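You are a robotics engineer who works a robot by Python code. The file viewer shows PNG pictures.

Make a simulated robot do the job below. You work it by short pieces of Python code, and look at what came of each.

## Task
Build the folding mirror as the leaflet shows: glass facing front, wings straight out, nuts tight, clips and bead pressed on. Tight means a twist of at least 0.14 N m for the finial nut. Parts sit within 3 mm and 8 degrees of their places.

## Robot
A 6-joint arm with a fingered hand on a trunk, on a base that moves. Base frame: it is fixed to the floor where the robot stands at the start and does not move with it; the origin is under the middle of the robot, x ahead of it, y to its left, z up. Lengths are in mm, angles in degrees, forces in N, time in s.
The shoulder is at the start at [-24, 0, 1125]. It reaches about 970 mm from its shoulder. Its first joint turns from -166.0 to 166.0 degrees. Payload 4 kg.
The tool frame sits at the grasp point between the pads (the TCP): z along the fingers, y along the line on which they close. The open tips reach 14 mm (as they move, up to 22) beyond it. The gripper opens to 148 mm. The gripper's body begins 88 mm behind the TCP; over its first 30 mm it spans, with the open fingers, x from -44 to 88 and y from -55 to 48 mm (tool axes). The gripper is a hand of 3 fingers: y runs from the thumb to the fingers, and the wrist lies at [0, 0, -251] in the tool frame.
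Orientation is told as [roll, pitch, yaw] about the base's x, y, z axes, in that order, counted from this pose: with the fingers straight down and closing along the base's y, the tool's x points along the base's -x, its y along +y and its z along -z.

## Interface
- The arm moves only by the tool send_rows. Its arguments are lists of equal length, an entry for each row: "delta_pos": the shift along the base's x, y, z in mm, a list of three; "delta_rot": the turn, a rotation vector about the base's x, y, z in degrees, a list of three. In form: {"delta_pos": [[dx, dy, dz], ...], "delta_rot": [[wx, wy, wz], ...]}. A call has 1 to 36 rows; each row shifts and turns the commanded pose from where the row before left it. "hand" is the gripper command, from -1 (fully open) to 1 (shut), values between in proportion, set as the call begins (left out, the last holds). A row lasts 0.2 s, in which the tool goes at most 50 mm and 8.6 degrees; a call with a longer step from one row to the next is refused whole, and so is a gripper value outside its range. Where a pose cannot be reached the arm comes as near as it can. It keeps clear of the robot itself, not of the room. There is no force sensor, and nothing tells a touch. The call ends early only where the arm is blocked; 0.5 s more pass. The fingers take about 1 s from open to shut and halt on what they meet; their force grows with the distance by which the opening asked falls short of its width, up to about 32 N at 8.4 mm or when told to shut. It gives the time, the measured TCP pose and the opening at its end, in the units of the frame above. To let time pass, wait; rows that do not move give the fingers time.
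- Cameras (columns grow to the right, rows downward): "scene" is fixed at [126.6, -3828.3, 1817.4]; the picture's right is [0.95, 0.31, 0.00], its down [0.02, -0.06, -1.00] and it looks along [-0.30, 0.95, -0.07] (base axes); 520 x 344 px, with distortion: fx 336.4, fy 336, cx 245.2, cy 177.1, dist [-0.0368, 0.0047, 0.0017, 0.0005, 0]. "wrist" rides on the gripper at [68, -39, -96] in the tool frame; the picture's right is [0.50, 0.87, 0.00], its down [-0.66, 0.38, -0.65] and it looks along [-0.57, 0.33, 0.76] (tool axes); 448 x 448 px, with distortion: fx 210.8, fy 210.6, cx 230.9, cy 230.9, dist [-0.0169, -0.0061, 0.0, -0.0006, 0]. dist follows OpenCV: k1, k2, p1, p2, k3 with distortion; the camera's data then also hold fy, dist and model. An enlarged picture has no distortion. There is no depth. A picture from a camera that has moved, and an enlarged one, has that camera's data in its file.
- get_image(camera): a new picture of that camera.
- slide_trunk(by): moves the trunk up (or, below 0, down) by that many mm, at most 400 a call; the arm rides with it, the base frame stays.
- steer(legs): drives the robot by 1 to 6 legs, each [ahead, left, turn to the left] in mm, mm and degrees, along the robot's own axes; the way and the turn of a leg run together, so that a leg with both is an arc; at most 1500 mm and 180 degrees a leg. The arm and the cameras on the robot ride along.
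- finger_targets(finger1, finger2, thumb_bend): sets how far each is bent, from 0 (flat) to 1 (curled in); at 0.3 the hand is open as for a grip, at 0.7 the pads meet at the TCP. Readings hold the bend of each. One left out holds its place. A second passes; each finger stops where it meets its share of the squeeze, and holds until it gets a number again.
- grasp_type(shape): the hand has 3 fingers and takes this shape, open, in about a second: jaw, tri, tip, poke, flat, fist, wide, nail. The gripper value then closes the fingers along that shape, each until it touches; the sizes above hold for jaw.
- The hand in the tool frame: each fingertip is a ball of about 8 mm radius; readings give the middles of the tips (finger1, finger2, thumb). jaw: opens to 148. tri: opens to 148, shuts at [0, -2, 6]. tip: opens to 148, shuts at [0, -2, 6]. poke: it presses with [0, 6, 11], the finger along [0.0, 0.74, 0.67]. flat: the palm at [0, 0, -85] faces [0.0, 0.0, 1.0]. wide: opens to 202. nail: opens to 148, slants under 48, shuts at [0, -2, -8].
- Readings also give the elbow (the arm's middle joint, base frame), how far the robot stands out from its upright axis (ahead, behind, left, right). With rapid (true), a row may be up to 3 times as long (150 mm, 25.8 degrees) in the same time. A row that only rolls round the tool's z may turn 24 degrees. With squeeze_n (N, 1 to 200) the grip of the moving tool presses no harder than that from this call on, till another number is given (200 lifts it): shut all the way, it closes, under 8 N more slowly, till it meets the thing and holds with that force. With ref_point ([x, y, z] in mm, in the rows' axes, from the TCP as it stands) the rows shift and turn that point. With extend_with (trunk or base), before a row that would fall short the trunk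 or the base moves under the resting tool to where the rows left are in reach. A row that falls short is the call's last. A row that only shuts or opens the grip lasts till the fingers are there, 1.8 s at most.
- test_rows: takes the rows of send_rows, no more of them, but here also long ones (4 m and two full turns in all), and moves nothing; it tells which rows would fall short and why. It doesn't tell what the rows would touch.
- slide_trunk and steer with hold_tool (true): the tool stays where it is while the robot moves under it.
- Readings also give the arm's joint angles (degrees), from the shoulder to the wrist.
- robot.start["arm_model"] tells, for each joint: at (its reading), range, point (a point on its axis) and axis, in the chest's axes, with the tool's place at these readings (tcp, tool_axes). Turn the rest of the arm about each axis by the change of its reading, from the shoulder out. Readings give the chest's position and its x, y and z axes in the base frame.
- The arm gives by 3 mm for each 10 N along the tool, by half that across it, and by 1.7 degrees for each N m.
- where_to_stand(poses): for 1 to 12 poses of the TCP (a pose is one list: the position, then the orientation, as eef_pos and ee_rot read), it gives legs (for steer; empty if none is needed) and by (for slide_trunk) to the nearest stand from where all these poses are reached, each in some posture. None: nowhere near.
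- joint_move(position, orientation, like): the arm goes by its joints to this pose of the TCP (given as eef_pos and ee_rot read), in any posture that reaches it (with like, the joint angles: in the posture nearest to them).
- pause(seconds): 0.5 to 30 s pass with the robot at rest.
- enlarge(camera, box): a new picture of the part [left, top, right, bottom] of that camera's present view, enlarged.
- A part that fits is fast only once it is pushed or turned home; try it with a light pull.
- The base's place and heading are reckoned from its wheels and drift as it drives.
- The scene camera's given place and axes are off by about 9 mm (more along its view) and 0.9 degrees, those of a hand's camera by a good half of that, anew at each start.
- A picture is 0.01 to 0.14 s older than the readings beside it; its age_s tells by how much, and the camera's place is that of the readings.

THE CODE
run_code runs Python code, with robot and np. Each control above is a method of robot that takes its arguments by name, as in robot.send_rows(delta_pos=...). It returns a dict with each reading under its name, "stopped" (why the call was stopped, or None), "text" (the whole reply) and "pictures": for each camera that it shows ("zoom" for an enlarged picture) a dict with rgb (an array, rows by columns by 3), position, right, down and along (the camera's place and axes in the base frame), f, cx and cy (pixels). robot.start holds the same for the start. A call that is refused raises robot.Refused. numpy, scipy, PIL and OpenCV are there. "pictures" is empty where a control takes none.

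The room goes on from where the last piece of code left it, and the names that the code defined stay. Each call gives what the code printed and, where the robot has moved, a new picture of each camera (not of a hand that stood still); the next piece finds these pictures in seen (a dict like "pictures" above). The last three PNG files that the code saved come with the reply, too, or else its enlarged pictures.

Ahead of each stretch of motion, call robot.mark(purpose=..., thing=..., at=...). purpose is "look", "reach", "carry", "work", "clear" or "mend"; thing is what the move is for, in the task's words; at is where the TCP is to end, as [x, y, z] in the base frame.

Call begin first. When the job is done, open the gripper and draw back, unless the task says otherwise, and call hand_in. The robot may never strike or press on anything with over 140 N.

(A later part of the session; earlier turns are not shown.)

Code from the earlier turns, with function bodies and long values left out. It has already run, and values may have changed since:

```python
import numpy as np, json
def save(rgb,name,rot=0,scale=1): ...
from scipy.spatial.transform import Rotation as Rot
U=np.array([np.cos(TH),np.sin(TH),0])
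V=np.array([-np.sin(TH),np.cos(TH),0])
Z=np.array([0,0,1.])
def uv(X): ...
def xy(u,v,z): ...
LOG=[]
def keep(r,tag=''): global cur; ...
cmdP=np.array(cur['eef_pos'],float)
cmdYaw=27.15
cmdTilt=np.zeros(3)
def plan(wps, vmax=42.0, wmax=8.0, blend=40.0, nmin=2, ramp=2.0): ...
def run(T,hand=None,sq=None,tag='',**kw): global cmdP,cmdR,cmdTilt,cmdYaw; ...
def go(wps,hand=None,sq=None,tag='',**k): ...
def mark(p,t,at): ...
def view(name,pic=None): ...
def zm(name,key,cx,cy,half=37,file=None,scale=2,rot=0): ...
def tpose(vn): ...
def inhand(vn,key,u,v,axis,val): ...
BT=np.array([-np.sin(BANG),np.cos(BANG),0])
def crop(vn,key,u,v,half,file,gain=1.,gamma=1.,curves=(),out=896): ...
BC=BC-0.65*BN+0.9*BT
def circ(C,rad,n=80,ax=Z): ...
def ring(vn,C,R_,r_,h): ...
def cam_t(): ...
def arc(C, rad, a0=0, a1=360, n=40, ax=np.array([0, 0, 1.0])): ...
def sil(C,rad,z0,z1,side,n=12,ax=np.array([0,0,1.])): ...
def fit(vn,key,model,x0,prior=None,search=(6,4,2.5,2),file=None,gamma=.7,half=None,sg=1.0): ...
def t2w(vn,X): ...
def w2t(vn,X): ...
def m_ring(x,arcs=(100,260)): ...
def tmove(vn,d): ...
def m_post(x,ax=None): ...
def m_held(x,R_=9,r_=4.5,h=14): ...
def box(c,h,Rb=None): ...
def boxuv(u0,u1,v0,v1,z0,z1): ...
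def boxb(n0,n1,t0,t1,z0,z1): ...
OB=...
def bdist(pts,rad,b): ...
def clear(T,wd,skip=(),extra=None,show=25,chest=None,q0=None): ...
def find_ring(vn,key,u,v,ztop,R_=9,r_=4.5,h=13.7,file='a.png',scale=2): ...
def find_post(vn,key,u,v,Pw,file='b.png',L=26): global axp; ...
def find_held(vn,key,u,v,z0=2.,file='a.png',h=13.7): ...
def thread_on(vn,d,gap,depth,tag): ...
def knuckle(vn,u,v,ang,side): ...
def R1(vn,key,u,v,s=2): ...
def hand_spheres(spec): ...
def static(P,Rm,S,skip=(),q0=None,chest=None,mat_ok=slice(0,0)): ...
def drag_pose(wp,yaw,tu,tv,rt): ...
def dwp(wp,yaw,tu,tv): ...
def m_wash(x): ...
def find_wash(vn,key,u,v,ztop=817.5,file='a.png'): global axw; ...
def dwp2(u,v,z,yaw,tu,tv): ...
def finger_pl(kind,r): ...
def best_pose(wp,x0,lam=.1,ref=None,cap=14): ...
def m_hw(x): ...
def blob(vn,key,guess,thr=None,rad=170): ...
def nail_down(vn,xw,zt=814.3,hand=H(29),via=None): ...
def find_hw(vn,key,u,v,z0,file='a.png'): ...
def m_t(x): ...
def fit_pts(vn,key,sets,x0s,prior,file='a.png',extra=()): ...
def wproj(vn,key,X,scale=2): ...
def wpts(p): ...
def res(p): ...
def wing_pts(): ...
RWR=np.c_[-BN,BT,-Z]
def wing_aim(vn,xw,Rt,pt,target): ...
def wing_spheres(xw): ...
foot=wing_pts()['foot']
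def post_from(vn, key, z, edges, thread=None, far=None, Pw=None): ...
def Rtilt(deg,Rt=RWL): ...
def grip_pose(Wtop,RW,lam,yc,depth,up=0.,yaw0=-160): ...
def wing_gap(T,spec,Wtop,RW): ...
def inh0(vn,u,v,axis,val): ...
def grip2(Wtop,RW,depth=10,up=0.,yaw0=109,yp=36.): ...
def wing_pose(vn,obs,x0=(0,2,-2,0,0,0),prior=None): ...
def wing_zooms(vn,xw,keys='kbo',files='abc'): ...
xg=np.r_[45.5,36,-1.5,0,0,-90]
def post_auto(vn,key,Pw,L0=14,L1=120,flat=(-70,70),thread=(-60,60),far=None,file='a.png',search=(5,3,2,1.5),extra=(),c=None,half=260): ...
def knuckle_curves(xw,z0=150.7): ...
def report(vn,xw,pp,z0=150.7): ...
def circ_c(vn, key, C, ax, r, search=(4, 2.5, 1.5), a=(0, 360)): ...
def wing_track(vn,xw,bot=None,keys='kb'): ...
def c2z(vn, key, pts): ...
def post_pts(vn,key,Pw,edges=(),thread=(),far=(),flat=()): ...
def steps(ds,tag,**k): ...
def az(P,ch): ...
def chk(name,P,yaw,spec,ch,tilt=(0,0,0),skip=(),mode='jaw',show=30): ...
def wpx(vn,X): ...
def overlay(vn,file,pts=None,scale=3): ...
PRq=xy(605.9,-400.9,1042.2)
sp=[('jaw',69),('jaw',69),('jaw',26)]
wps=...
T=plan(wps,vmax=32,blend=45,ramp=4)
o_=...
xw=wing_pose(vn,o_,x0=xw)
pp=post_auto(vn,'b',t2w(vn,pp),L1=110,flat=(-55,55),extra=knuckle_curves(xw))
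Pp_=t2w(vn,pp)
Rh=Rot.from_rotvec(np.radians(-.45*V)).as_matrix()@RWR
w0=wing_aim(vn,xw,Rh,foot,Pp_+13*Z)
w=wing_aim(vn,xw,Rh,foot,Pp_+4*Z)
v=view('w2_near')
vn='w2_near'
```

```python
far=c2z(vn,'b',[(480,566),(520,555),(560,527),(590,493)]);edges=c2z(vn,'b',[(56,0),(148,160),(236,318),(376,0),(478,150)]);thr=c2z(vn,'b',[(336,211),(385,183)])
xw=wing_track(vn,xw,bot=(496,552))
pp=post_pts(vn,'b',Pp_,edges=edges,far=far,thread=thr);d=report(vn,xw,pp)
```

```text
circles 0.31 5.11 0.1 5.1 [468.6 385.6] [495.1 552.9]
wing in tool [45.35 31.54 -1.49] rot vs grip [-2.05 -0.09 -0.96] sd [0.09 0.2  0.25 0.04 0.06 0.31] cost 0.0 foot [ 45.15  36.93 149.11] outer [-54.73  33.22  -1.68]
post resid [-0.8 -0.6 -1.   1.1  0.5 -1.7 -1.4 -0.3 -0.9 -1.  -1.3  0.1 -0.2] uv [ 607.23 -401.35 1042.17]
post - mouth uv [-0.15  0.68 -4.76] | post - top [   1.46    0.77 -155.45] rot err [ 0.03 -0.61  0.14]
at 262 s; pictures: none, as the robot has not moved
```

```python
d=xy(-.15,.6,0)
steps([d*.6-.7*Z,d-1.7*Z,d-3*Z,d-4.3*Z,d-5.8*Z,d-7.3*Z],'w2_in')
v=view('w2_in');v['sp']=(1.5,.2);vn='w2_in';wing_zooms(vn,xg,keys='kb',files='cb')
crop(vn,'b',430,460,200,'a.png',gamma=.6);xw=wing_track(vn,xw)
```

```text
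w2_in t 263.6 pos [707.5, -135.7, 1189.7] uv [ 568.78 -442.11 1189.7 ] rot [-1.5, 0.2, -71.6] w 69.9 j [64.3, 0.2, 0.0, 101.7, 6.0, 75.8, -56.2] stop None
   err(meas-cmd) uv [ 1.05 -0.44 -1.57] rot [ 0.07  0.27 -0.04] chest [337.6, 59.8, 1128.2]
circles 0.33 5.08 0.62 4.89 [468.9 385.5] [487.4 547.7]
wing in tool [45.36 31.55 -1.49] rot vs grip [-1.8  -0.09 -0.96] sd [0.09 0.2  0.25 0.04 0.06 0.31] cost 0.0 foot [ 45.16  36.28 149.13] outer [-54.72  33.22  -1.68]
at 264 s; pictures: scene, wrist, c.png, b.png, a.png
```

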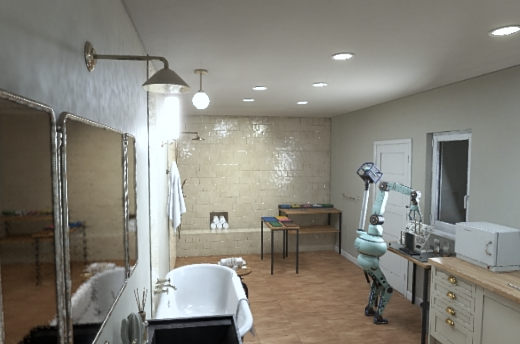

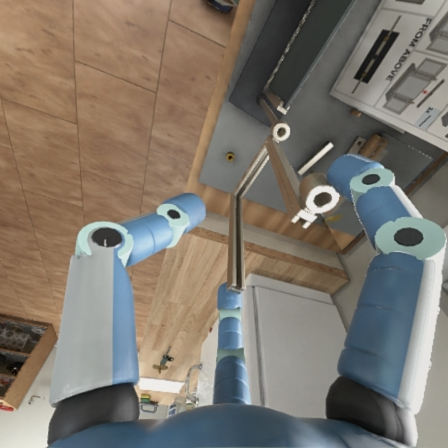

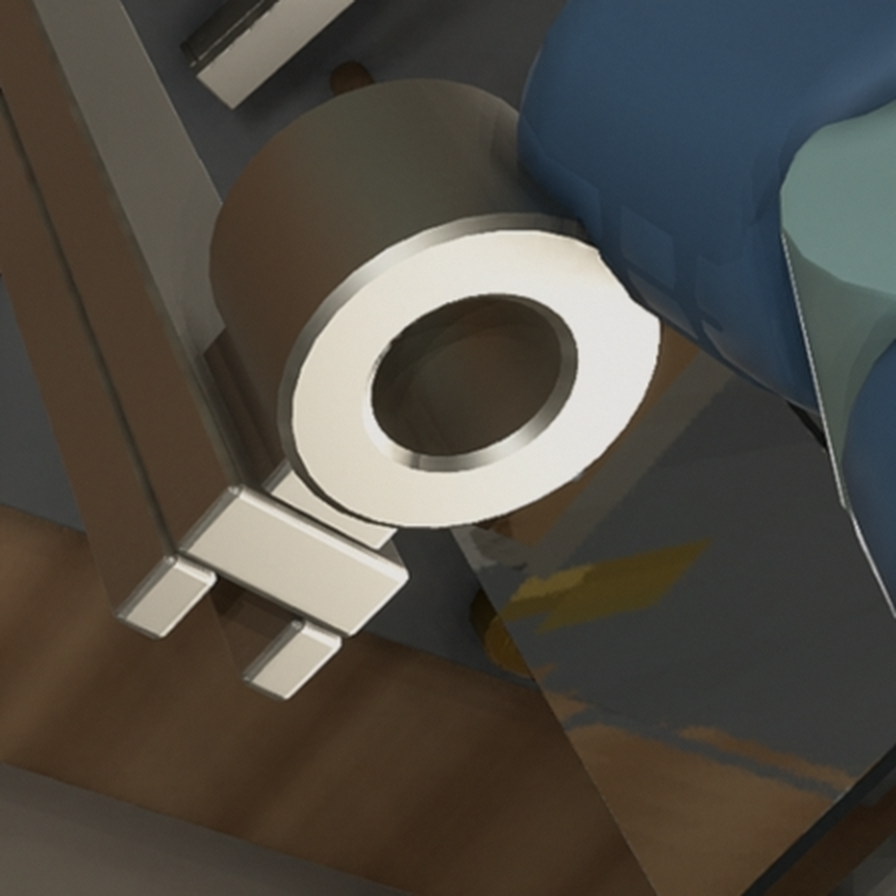

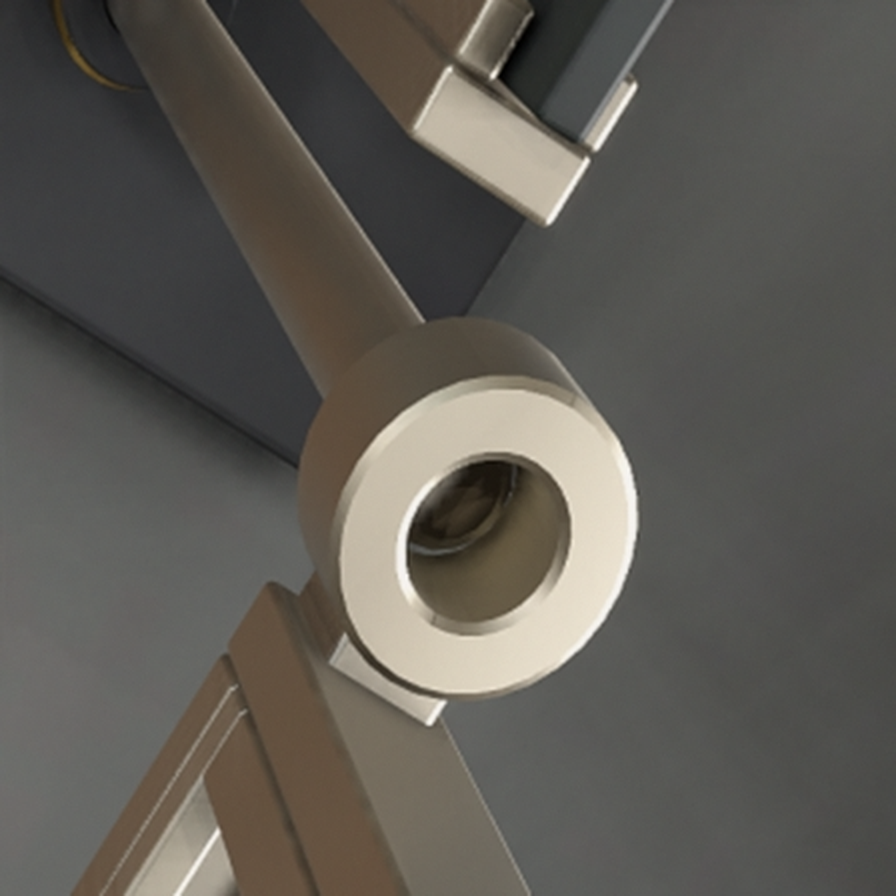

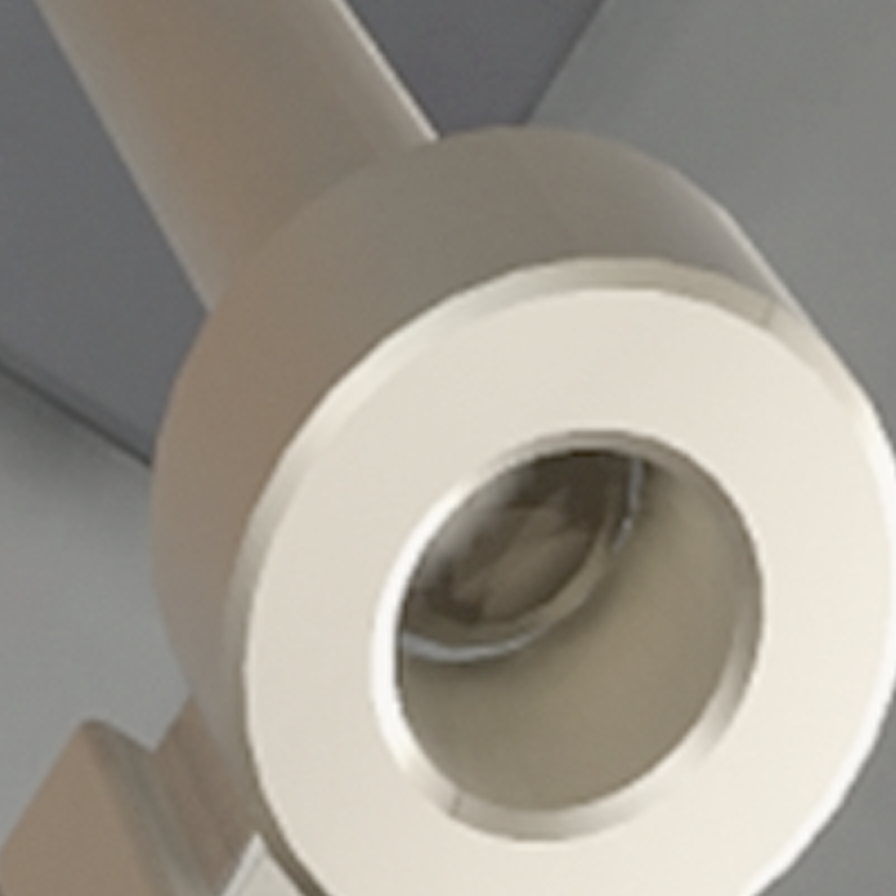

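```python
d=xy(1.2,.2,0)
zs=[1.5,4,8,14,22,33,47,62,77,91,103,112,118,120]
mark('carry','wing frame',cmdP+d-120*Z)
steps([d*min(1,k/80)-k*Z for k in zs],'w2_top')
v=view('w2_top');v['sp']=(1.5,.2);vn='w2_top';wing_zooms(vn,xg,keys='kb',files='cb');z=zm(vn,'p',312,180,40,'a.png')
```

```text
w2_top t 266.6 pos [707.0, -134.9, 1069.0] uv [ 568.7  -441.17 1069.  ] rot [-1.5, 0.2, -71.6] w 69.8 j [62.2, 6.1, 0.0, 115.2, 6.9, 56.3, -56.4] stop None
   err(meas-cmd) uv [-0.23  0.3  -2.27] rot [ 0.07  0.27 -0.04] chest [337.6, 59.7, 1128.2]
at 267 s; pictures: scene, wrist, c.png, b.png, a.png
```

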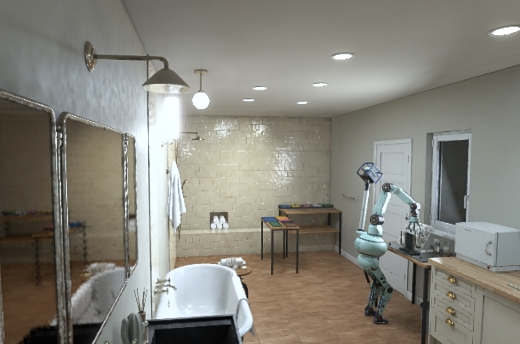

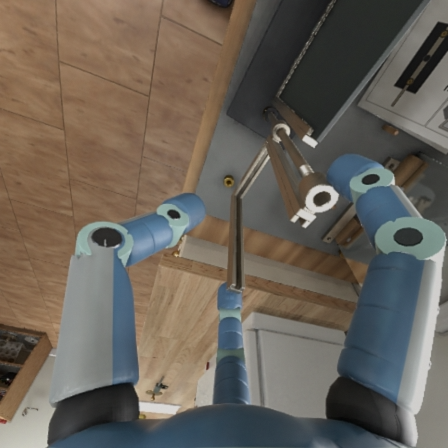

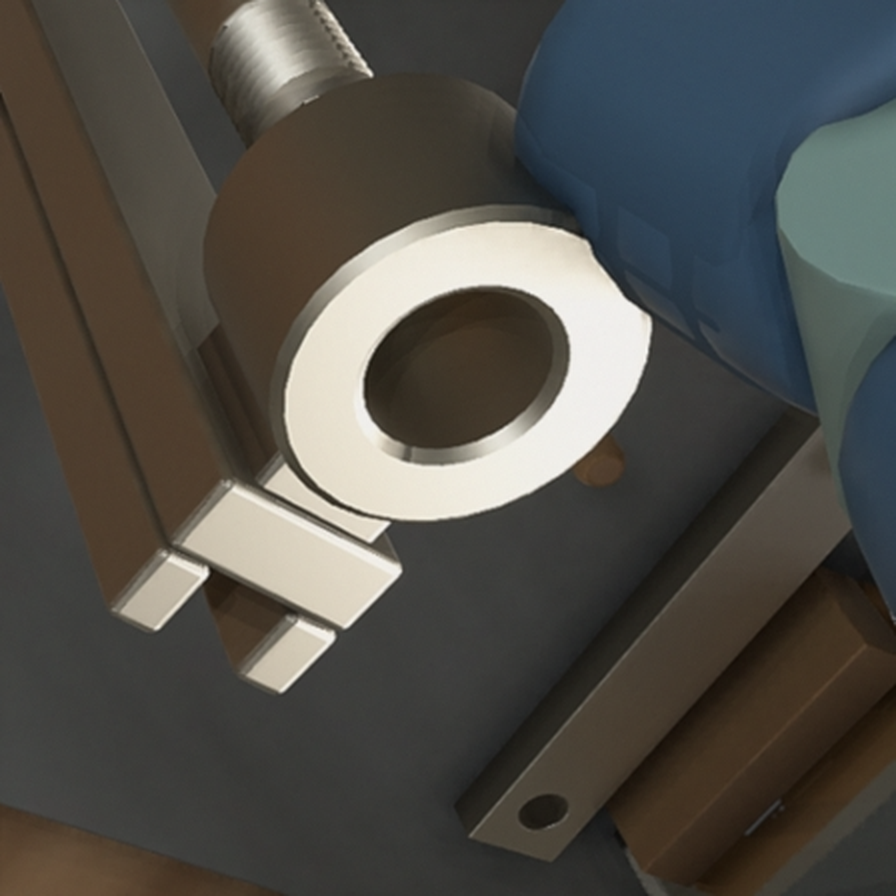

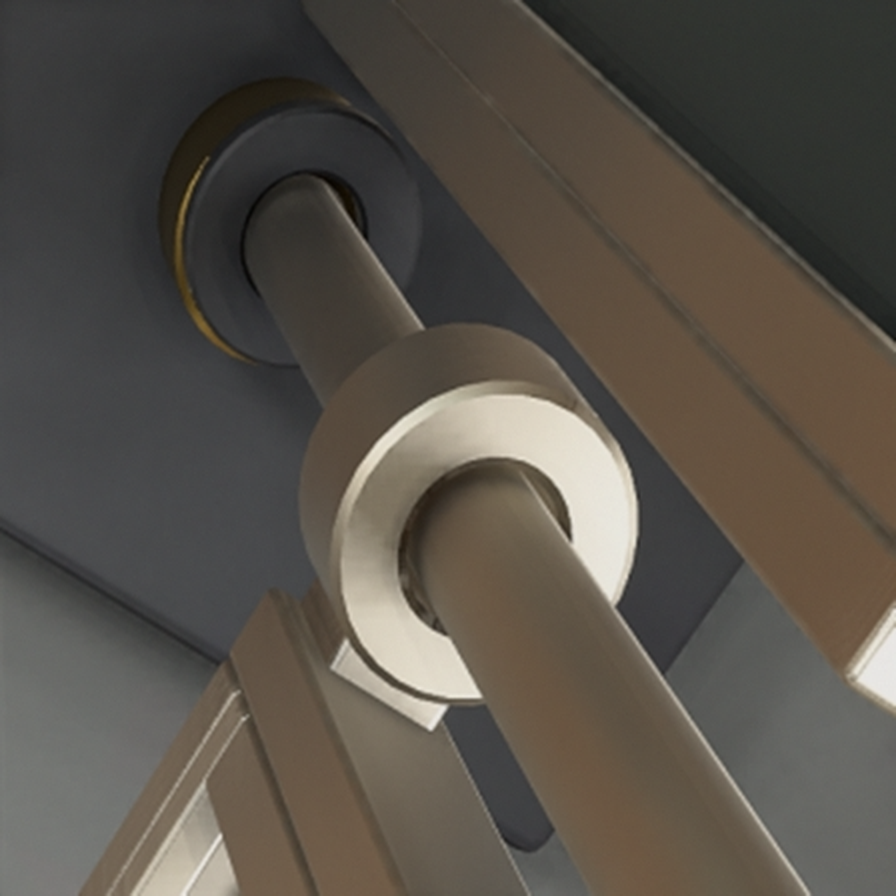

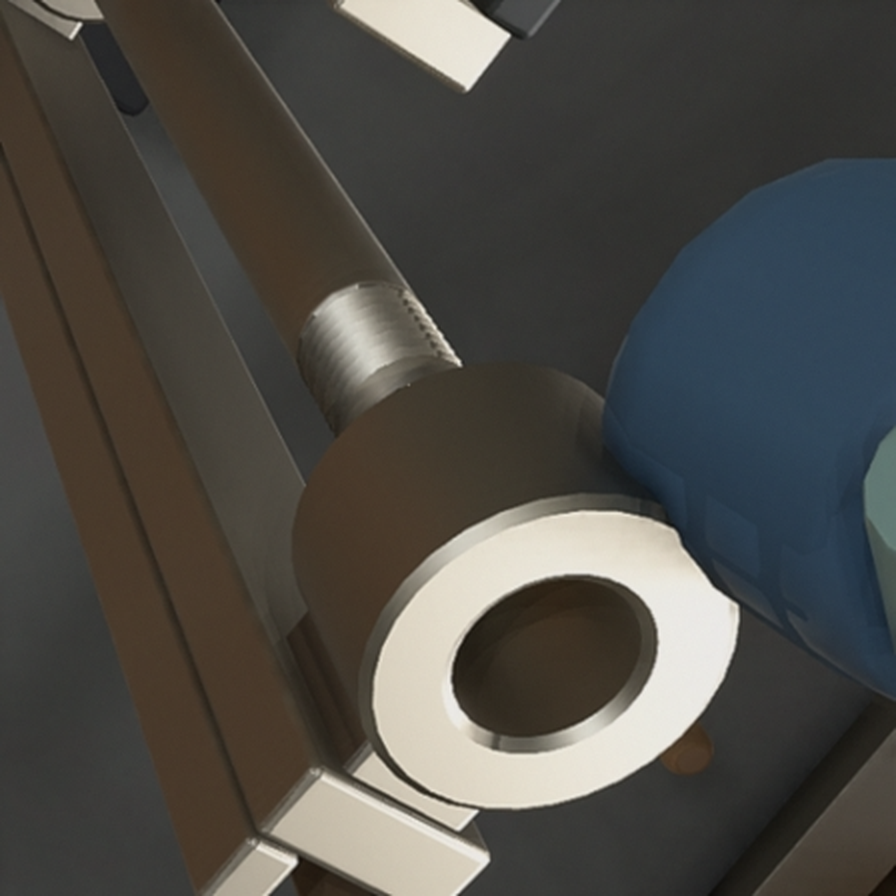

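```python
o_={'k':dict(top=(463,376),webP=(229,478),webM=(404,568),w1P=(170,544),lipP=(107,611),lipM=(278,697)),'b':dict(bot=(485,550))}
xo=xw[:3]+Rot.from_rotvec(np.radians(xw[3:])).apply([0,-100.1,0])
xw=wing_pose(vn,o_,x0=xw,prior=lambda x:np.r_[((x[:3]+Rot.from_rotvec(np.radians(x[3:])).apply([0,-100.1,0]))-xo)[1:]/.5,(x[2]+1.3)/.3])
for zt in (1043.5,1042.2):
    pp=post_auto(vn,'p',xy(607.4,-401.2,zt),L0=16,L1=70,flat=None,thread=(-60,60),extra=knuckle_curves(xw,16),half=300,search=(8,5,3,2,1.5));d=report(vn,xw,pp,z0=16)
Rr=Rot.from_rotvec(np.radians(xw[3:]));print('lower knuckle',uv(t2w(vn,xw[:3]+Rr.apply([0,0,134.7]))),'upper mouth',uv(t2w(vn,xw[:3]+Rr.apply([0,0,16]))))
```

```text
wing in tool [45.54 31.15 -1.11] rot vs grip [-2.   -0.26 -0.98] sd [0.1  0.2  0.24 0.04 0.07 0.26] cost 2.7 foot [ 44.89  36.42 149.49] outer [-54.54  32.85  -1.6 ]
post [45.76 32.14 25.35] uv [ 606.95 -400.94 1043.5 ] r 3.98 rms 0.33
post - mouth uv [  0.22   0.3  -10.48] | post - top [  0.38   0.27 -26.48] rot err [-0.09 -0.59  0.23]
post [45.5  32.81 26.63] uv [ 607.55 -401.28 1042.2 ] r 4.01 rms 0.29
post - mouth uv [  0.82  -0.04 -11.78] | post - top [  0.98  -0.07 -27.78] rot err [-0.09 -0.59  0.23]
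lower knuckle [ 607.95 -401.42  935.28] upper mouth [ 606.73 -401.24 1053.98]
at 267 s; pictures: a.png
```

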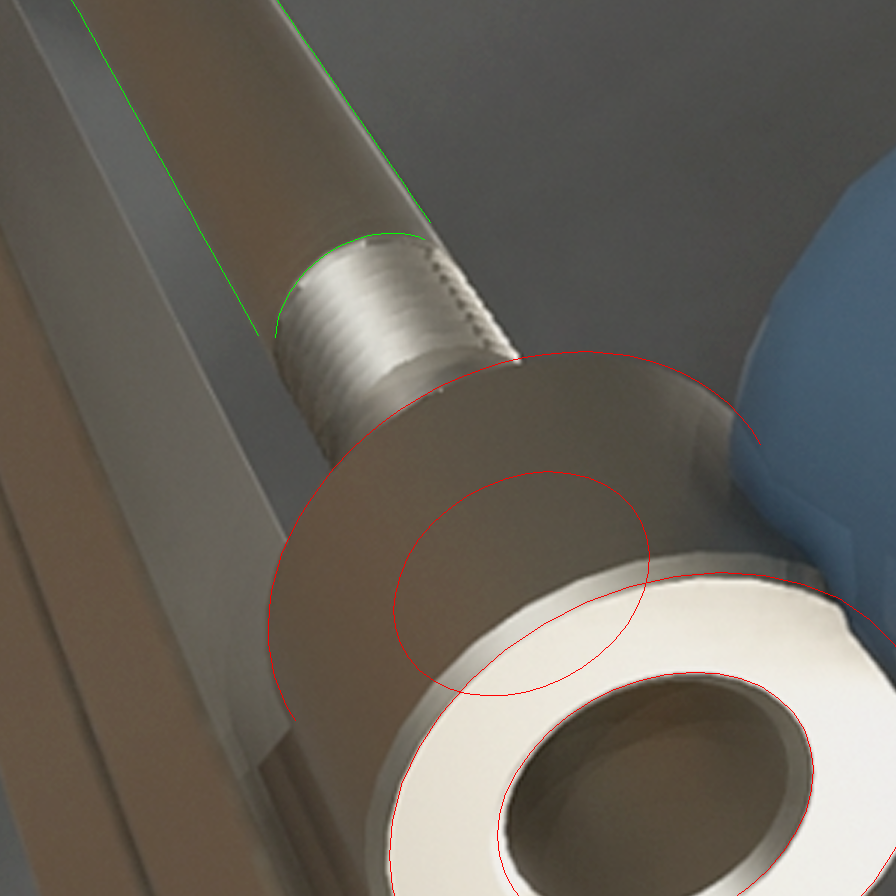

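```python
d=xy(.8,-.05,0)
steps([d*.5-1.2*Z,d-3.5*Z,d-6.3*Z,d-9*Z,d-11*Z,d-13*Z,d-14.8*Z],'w2_top2')
v=view('w2_top2');v['sp']=(1.5,.2);vn='w2_top2';wing_zooms(vn,xg,keys='k',files='c');z=zm(vn,'p',312,180,40,'b.png')
c,r1,ra=circ_c(vn,'k',xw[:3],Rr.apply([0,0,1.]),5.0,search=(8,5,3,2));print(c,r1,cur['fingertips'])
```

```text
w2_top2 t 268.3 pos [708.3, -134.8, 1054.7] uv [ 569.9  -441.67 1054.7 ] rot [-1.5, 0.2, -71.6] w 69.8 j [61.8, 7.3, 0.0, 116.5, 7.1, 53.8, -56.4] stop None
   err(meas-cmd) uv [ 0.17 -0.15 -1.77] rot [ 0.07  0.27 -0.04] chest [337.7, 59.7, 1128.2]
(np.float64(461.6877456011413), np.float64(377.5716353257735)) 0.49 [[59.8, 33.3, 6.1], [-60.6, 32.6, 6.0], [0.0, -26.5, 6.2]]
at 268 s; pictures: scene, wrist, c.png, b.png
```

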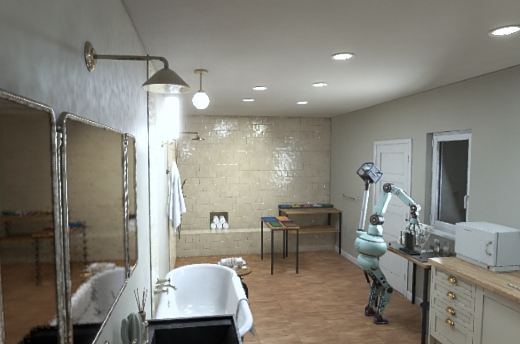

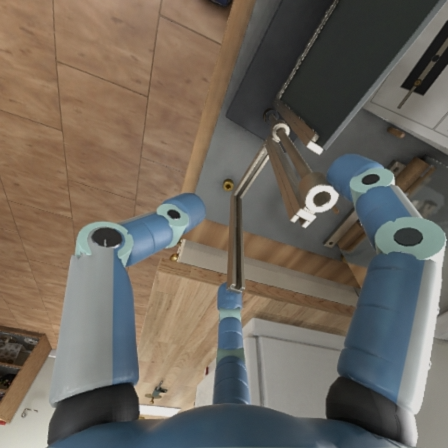

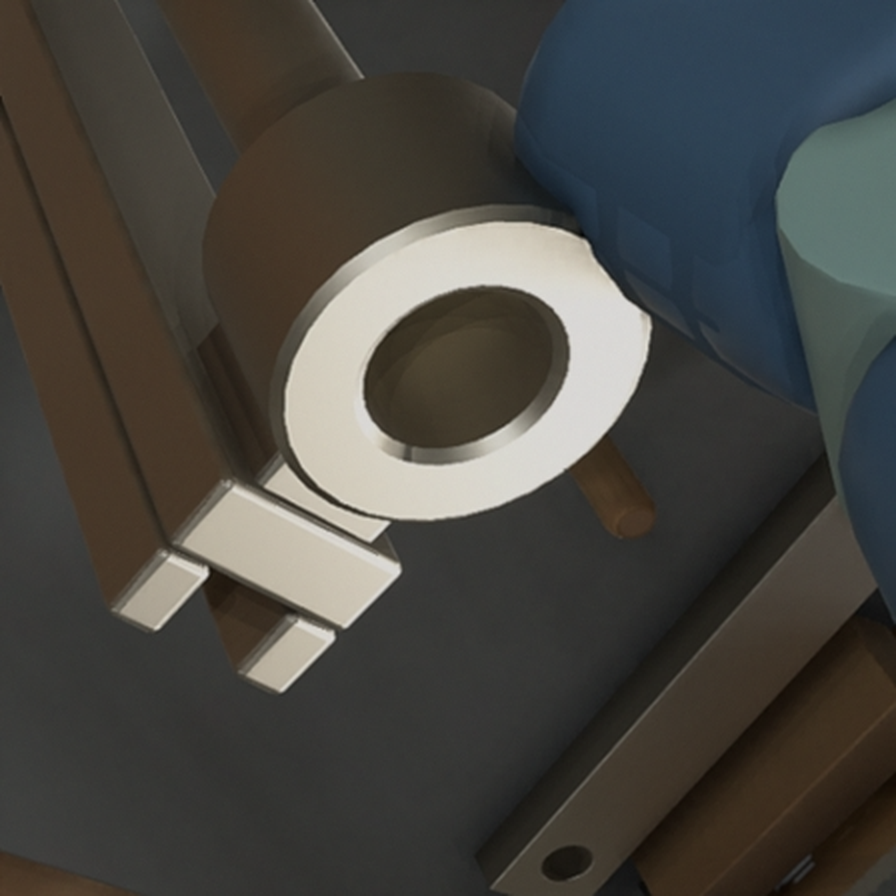

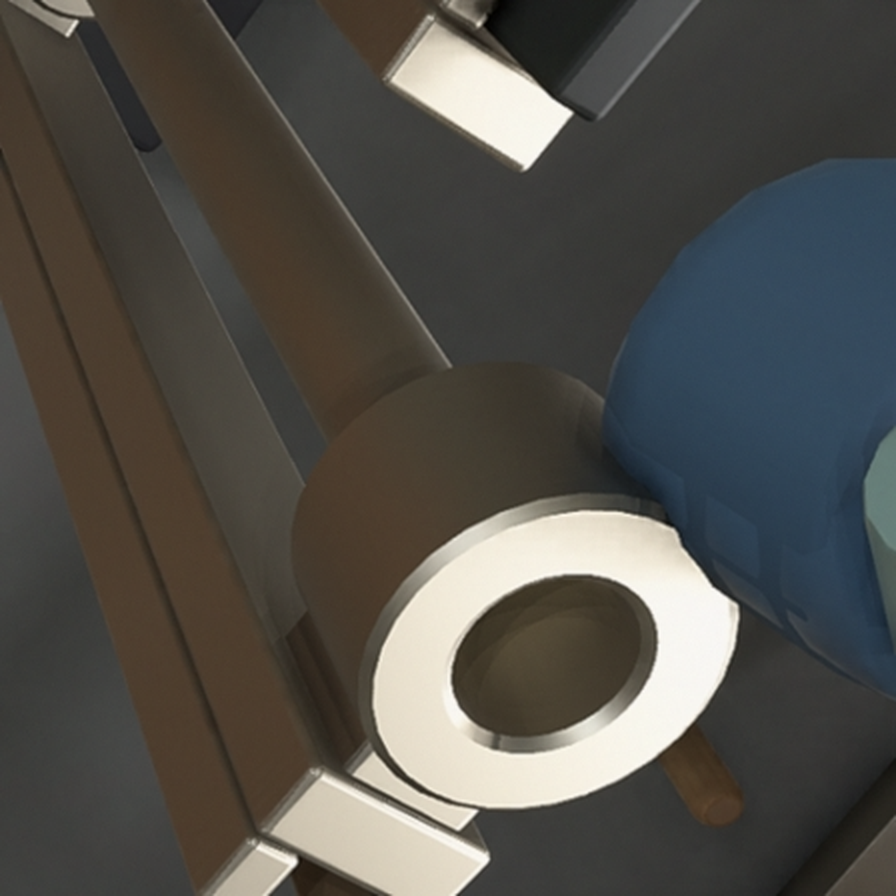

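```python
steps([-k*Z for k in (2,6,10,14,16)],'w2_low')
v=view('w2_low');z=zm('w2_low','p',312,180,40,'d.png')
ok=abs(cur['eef_pos'][2]-cmdP[2]+1.8)<1.6;print(ok,cur['fingertips'])
if ok:
    mark('clear','wing frame',cmdP)
    keep(robot.finger_targets(finger1=.33,finger2=.33),'w2_release');print(cur['fingertips'])
    v=view('w2_done');v['sp']=(1.5,.2);vn='w2_done'
    xs=np.r_[44.9,32,36,xw[3:]];wing_zooms(vn,xs)
```

```text
w2_low t 269.6 pos [708.3, -135.7, 1039.0] uv [ 569.49 -442.47 1039.  ] rot [-1.5, 0.2, -71.6] w 69.8 j [61.5, 8.7, 0.0, 117.6, 7.3, 51.4, -56.5] stop None
   err(meas-cmd) uv [-0.24 -0.96 -1.47] rot [ 0.07  0.27 -0.04] chest [337.6, 59.7, 1128.2]
True [[59.8, 33.3, 6.1], [-60.6, 32.6, 6.0], [0.0, -26.5, 6.2]]
w2_release t 270.6 pos [707.6, -135.0, 1038.9] uv [ 569.19 -441.53 1038.9 ] rot [-1.4, 0.1, -71.6] w 77.7 j [61.6, 8.6, 0.0, 117.6, 7.4, 51.4, -56.6] stop None
[[66.7, 38.5, 6.5], [-66.6, 38.8, 6.0], [0.5, -25.5, 4.6]]
at 271 s; pictures: scene, wrist, a.png, b.png, c.png
```

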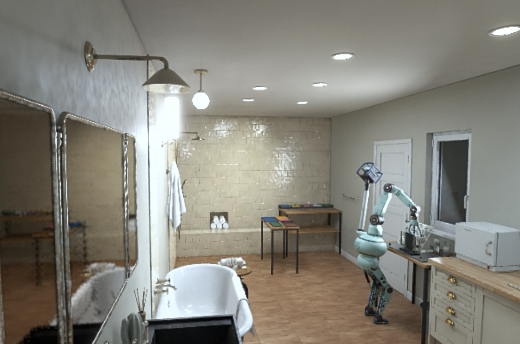

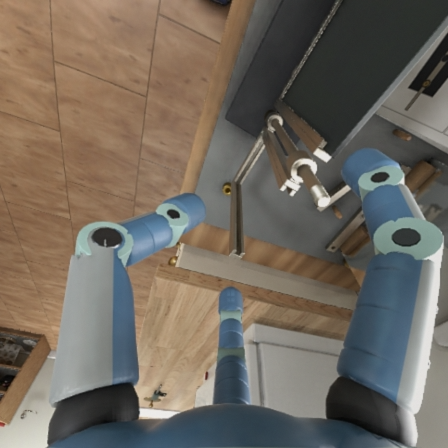

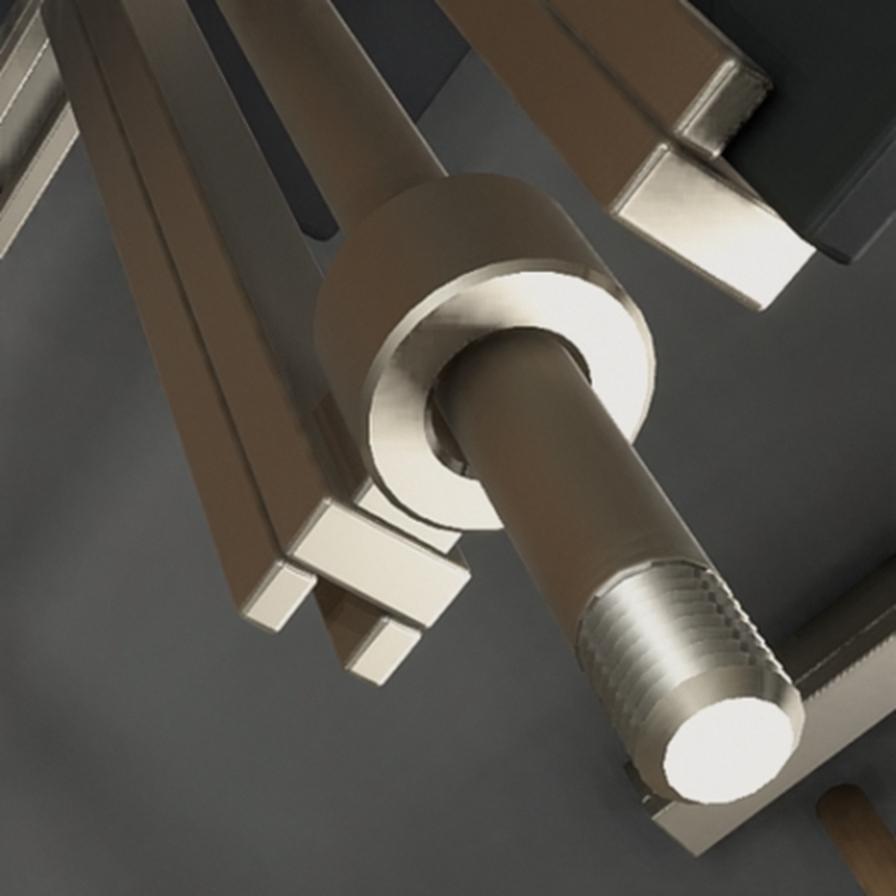

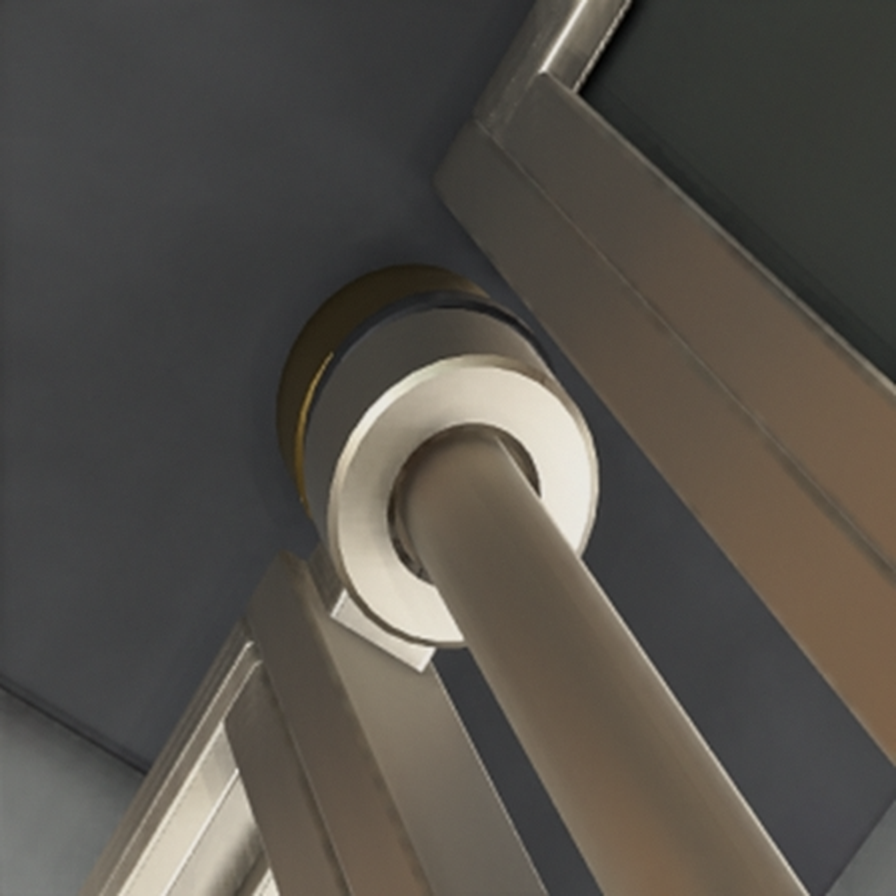

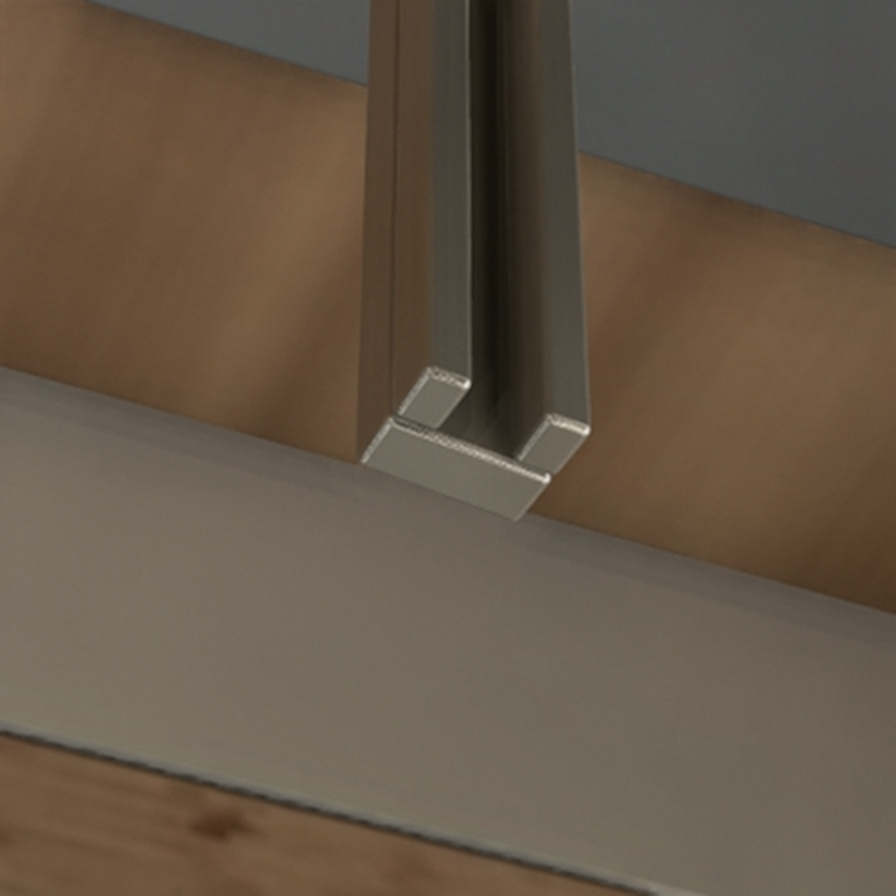

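```python
o_={'k':dict(top=(508,404),webP=(328,496),webM=(473,575),w1P=(283,555),lipP=(239,611),lipM=(380,689)),'b':dict(bot=(466,503)),
    'o':dict(olP=(431,365),olM=(592,428),obP=(360,462),obM=(518,522))}
xs=wing_pose(vn,o_,x0=xs)
Rr=Rot.from_rotvec(np.radians(xs[3:]));Rwing=tpose(vn)[0]@Rr.as_matrix();print('rot err',uv(np.degrees(Rot.from_matrix(Rwing@RWR.T).as_rotvec())),'top',uv(t2w(vn,xs[:3])),'foot',uv(t2w(vn,xs[:3]+Rr.apply(foot))))
WR_top=t2w(vn,xs[:3]);WR_R=Rwing.copy()
OB['wR_in']=boxb(-9,9,-108,-79,853,1003);OB['wR_out']=boxb(-6,6,-189,-178,853,1003);OB['wR_rail']=boxb(-6,6,-189,-100,853,867)
chB=(np.array(cur['chest position']),np.array(cur['chest axes']).T)
for dv in (0,-8,-14):
    for z in (956,1000,1050):
        chk('gA %d %d'%(dv,z),xy(877,-401+dv,z),-63,36,chB,skip=['gA'])
chk('gB',xy(872,-540,956),-243,36,chB,skip=['gB','gA'])
chk('placeR',BC-BT*143+Z*(1002-BC[2]),-250.75,36,chB);chk('placeL',BC+BT*143+Z*(1002-BC[2]),-70.75,36,chB)
for t,r in LOG[:16]: print(t,r['t'],uv(np.array(r['eef_pos'])),r['gripper_width'],r['fingertips'])
```

```text
wing in tool [44.94 32.52 37.59] rot vs grip [-1.43  0.06 -1.9 ] sd [0.09 0.14 0.19 0.04 0.06 0.08] cost 3.7 foot [ 45.15  36.27 188.25] outer [-55.11  35.84  37.65]
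rot err [ 0.25 -0.09  1.08] top [ 607.29 -402.   1001.58] foot [ 607.53 -401.34  850.88]
gA 0 956   err 0.0 [ 32.  38.   0.  78.   5.  57. -33.] {'leaflet': (8, 'cam')}
gA 0 1000  err 0.0 [ 32.  35.   0.  76.   5.  62. -33.] {'leaflet': (13, 'finger')}
gA 0 1050  err 0.0 [ 33.  32.   0.  72.   4.  69. -33.] {'leaflet': (12, 'finger')}
gA -8 956  err 0.0 [ 33.  39.   0.  77.   5.  58. -34.] {'leaflet': (8, 'cam')}
gA -8 1000 err 0.0 [ 33.  36.   0.  75.   5.  63. -34.] {'leaflet': (19, 'finger')}
gA -8 1050 err 0.0 [ 33.  33.   0.  71.   4.  69. -34.] {'leaflet': (18, 'finger')}
gA -14 956 err 0.0 [ 33.  39.   0.  76.   5.  58. -34.] {'leaflet': (8, 'cam')}
gA -14 1000 err 0.0 [ 33.  36.   0.  74.   5.  63. -34.] {'leaflet': (24, 'finger')}
gA -14 1050 err 0.0 [ 34.  34.   0.  70.   4.  70. -34.] {'leaflet': (22, 'finger')}
gB         err 0.0 [ 42.  53.   0.  51.   5.  70. 137.] {}
placeR     err 0.0 [ 59.  15.   0. 116.   9.  46. 124.] {'frame': (25, 'finger'), 'glass': (29, 'finger'), 'postR': (10, 'finger'), 'wR_in': (1, 'finger'), 'wR_out': (3, 'finger')}
placeL     err 0.0 [ 17.  -7.   0. 141.   3.  39. -10.] {'frame': (25, 'finger'), 'glass': (29, 'finger'), 'postL': (10, 'finger'), 'wL_in': (1, 'finger'), 'wL_out': (3, 'finger')}
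steer 3.5 [ 515.43 -570.82 1060.4 ] 148.0 [[71.3, 40.9, 6.1], [-71.2, 41.4, 6.4], [-0.3, -82.1, 6.0]]
steer 5.2 [ 657.7  -570.02 1060.6 ] 148.0 [[71.3, 40.9, 6.1], [-71.2, 41.4, 6.4], [-0.3, -82.1, 6.0]]
over gC 8.5 [ 967.06 -467.94 1048.4 ] 39.0 [[24.2, 13.6, 6.1], [-24.4, 13.8, 5.0], [0.1, -27.8, 6.6]]
at gC 9.9 [ 969.94 -471.32  979.8 ] 39.0 [[24.2, 13.6, 6.1], [-24.4, 13.8, 5.0], [0.1, -27.8, 6.6]]
grip 11.6 [ 970.08 -471.5   979.7 ] 2.3 [[7.9, 5.0, 6.0], [-6.0, 5.2, 6.0], [0.2, -11.5, 5.6]]
lift gC 15.8 [ 934.4  -469.48 1224.3 ] 1.0 [[6.1, 6.0, 4.5], [-4.5, 5.5, 4.6], [-0.5, -8.7, 6.0]]
over base 18.8 [ 618.48 -316.37 1223.1 ] 1.1 [[6.1, 6.0, 4.5], [-5.5, 6.1, 5.0], [-0.5, -8.7, 6.0]]
glass at mouth 20.1 [ 616.94 -313.67 1176.6 ] 1.1 [[6.1, 6.0, 4.5], [-5.5, 6.1, 5.0], [-0.5, -8.7, 6.0]]
glass entering 22.0 [ 620.29 -307.97 1157.7 ] 3.4 [[0.8, 6.9, 1.8], [-6.5, 5.1, 5.8], [-0.4, -4.9, 3.7]]
lift clear 23.7 [ 616.99 -312.69 1195.3 ] 2.7 [[2.4, 5.9, 2.7], [-6.5, 5.1, 5.8], [0.0, -5.9, 3.8]]
sidestep 29.0 [ 616.5  -312.55 1195.3 ] 2.6 [[2.4, 5.9, 2.7], [-6.5, 5.1, 5.8], [0.0, -5.9, 3.8]]
glass at mouth 31.0 [ 617.19 -321.99 1174.8 ] 2.6 [[2.4, 5.9, 2.7], [-6.5, 5.1, 5.8], [0.0, -5.9, 3.8]]
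glass at mouth 31.8 [ 616.47 -321.85 1172.3 ] 2.6 [[2.4, 5.9, 2.7], [-6.5, 5.1, 5.8], [0.0, -5.9, 3.8]]
corner in 33.0 [ 616.35 -319.88 1166.4 ] 2.6 [[2.4, 5.9, 2.7], [-6.5, 5.1, 5.8], [0.0, -5.9, 3.8]]
both in 34.2 [ 617.63 -322.44 1159.1 ] 2.6 [[2.4, 5.9, 2.7], [-6.1, 3.9, 5.6], [0.0, -5.9, 3.8]]
glass down 37.2 [ 617.32 -316.45 1006.9 ] 2.6 [[2.4, 5.9, 2.7], [-6.1, 3.9, 5.6], [0.7, -5.9, 4.3]]
at 271 s; pictures: none, as the robot has not moved
```

```python
HW=lambda w:1-2*w/202
mark('clear','wing frame',cmdP+xy(15,0,38))
go([(cmdP+xy(2,0,24),None,np.zeros(3)),(cmdP+xy(25,0,42),-70,np.zeros(3))],vmax=20,blend=10,tag='clear')
gAtop=xy(876,-401,967)
hov=gAtop+xy(3,-2,34)
wps=[(xy(800,-420,1075),-64,np.zeros(3)),(np.r_[hov[:2],1050],-63,np.zeros(3)),(hov,-63,np.zeros(3))]
T=plan(wps,vmax=36,blend=35,ramp=2.5);clear(T,28,show=30);clear(T[:4],140,show=30)
```

```text
clear t 272.1 pos [731.3, -123.6, 1080.5] uv [ 595.48 -442.13 1080.5 ] rot [0.1, 0.0, -70.3] w 77.4 j [59.7, 6.4, 0.0, 112.2, 7.7, 57.8, -55.4] stop None
   err(meas-cmd) uv [ 0.75 -0.62 -1.97] rot [ 0.03 -0.09 -0.3 ] chest [337.6, 59.8, 1128.2]
clearance {'leaflet': (8.6, 9.5, 'finger'), 'gA': (20.4, 12.0, 'finger'), 'postR': (28.2, 0.5, 'finger')} rows 12 | q min [ 32.   6.   0.  73.   4.  58. -56.] max [ 60.  36.   0. 112.   8.  68. -33.]
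clearance {} rows 3 | q min [ 52.   6.   0. 106.   7.  58. -56.] max [ 60.  10.   0. 112.   8.  59. -49.]
at 272 s; pictures: scene, wrist
```

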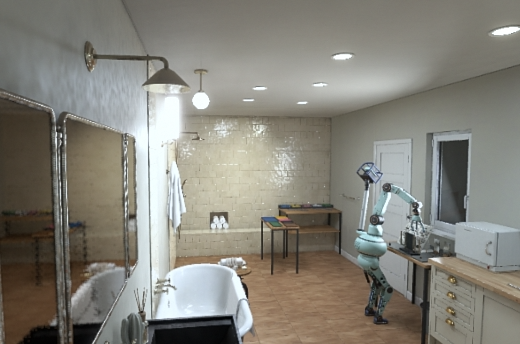

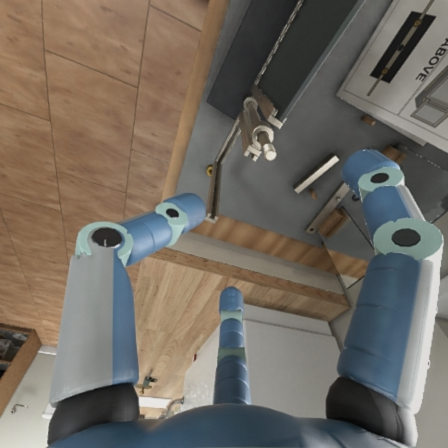

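```python
hov=gAtop+xy(3,-4,34)
wps=[(xy(800,-432,1062),-64,np.zeros(3)),(xy(878,-424,1028),-63,np.zeros(3)),(hov,-63,np.zeros(3))]
T=plan(wps,vmax=36,blend=25,ramp=2.5);clear(T,28,show=30)
mark('reach','wing glass',hov)
run(T,hand=HW(28),sq=18,tag='gA_hov');print(cur['fingertips'],cur['shape'])
v=view('gA_hov');v['sp']=(1.5,.2);vn='gA_hov';save(v['pic']['rgb'],'a.png',scale=2)
GW,GH=77.,153.
def glass_world(top,e,n):
    # corners on the camera's side face: e along the top edge, n towards the camera
    return dict(TN=top+e*GW/2+n*1.75,TF=top-e*GW/2+n*1.75,BN=top+e*GW/2+n*1.75-GH*Z,BF=top-e*GW/2+n*1.75-GH*Z)
for k,X in glass_world(gAtop,V,-U).items(): print(k,wpx(vn,X)[0])
```

```text
clearance {'leaflet': (17.2, 12.0, 'finger'), 'gA': (20.4, 12.0, 'finger'), 'postR': (28.1, 1.0, 'finger')} rows 12 | q min [ 32.   6.   0.  72.   5.  58. -56.] max [ 60.  36.   0. 112.   8.  66. -33.]
gA_hov t 274.9 pos [967.5, 38.5, 998.2] uv [ 879.53 -404.93  998.2 ] rot [-0.1, -0.2, -62.9] w 27.4 j [32.3, 35.9, 0.0, 75.3, 4.3, 62.5, -33.1] stop None
   err(meas-cmd) uv [ 0.53  0.07 -2.8 ] rot [-0.22 -0.    0.1 ] chest [337.6, 59.8, 1128.2]
[[18.4, 11.2, 5.4], [-18.6, 11.4, 4.4], [0.2, -22.4, 6.4]] wide
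TN [[257.95 148.47]]
TF [[204.39 230.99]]
BN [[244.75 102.81]]
BF [[214.83 158.45]]
at 275 s; pictures: scene, wrist, a.png
```

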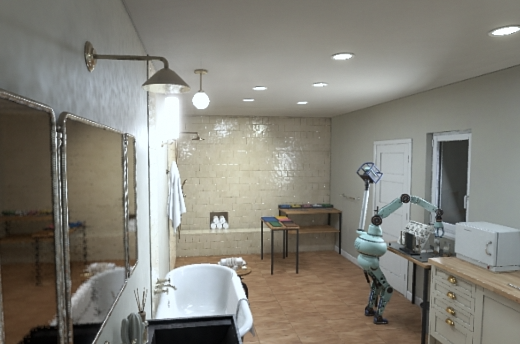

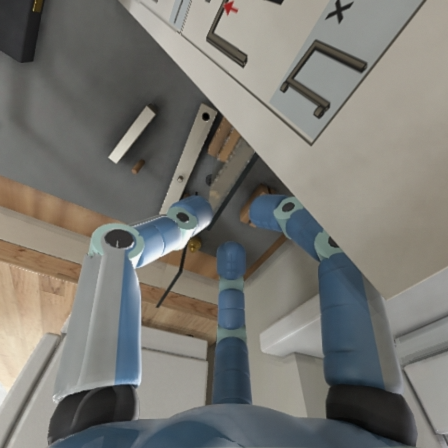

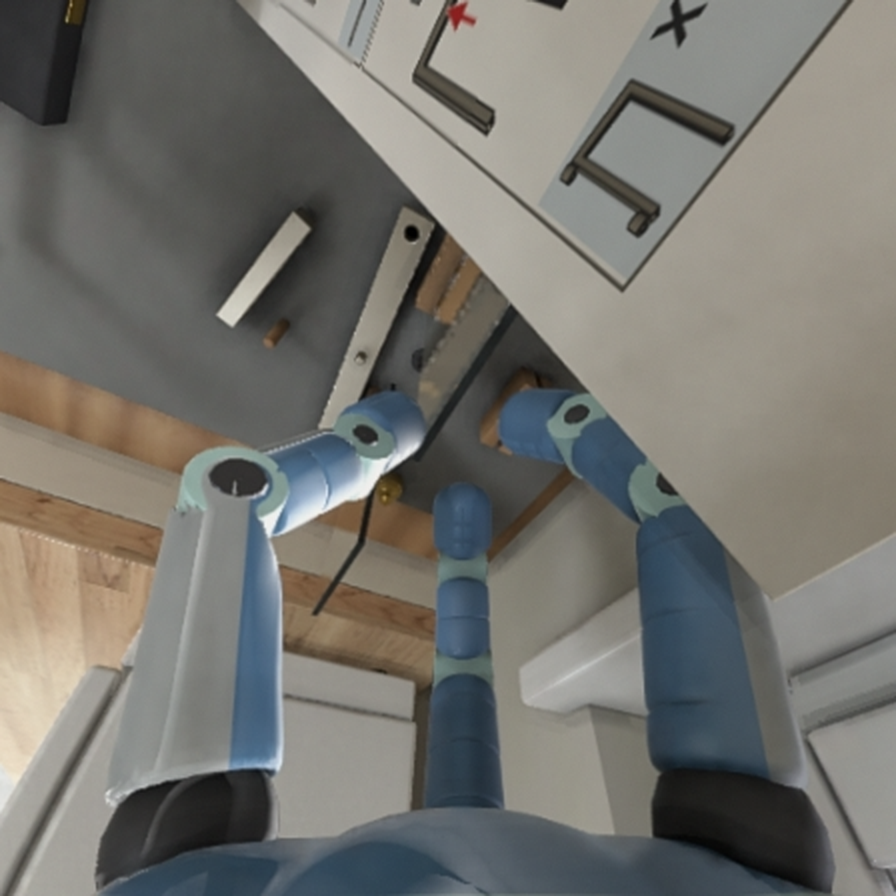

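```python
zm(vn,'g',232,185,50,'a.png');zm(vn,'clip',132,135,40,'b.png');zm(vn,'bar',195,150,55,'c.png')
```

```text
at 275 s; pictures: a.png, b.png, c.png
```

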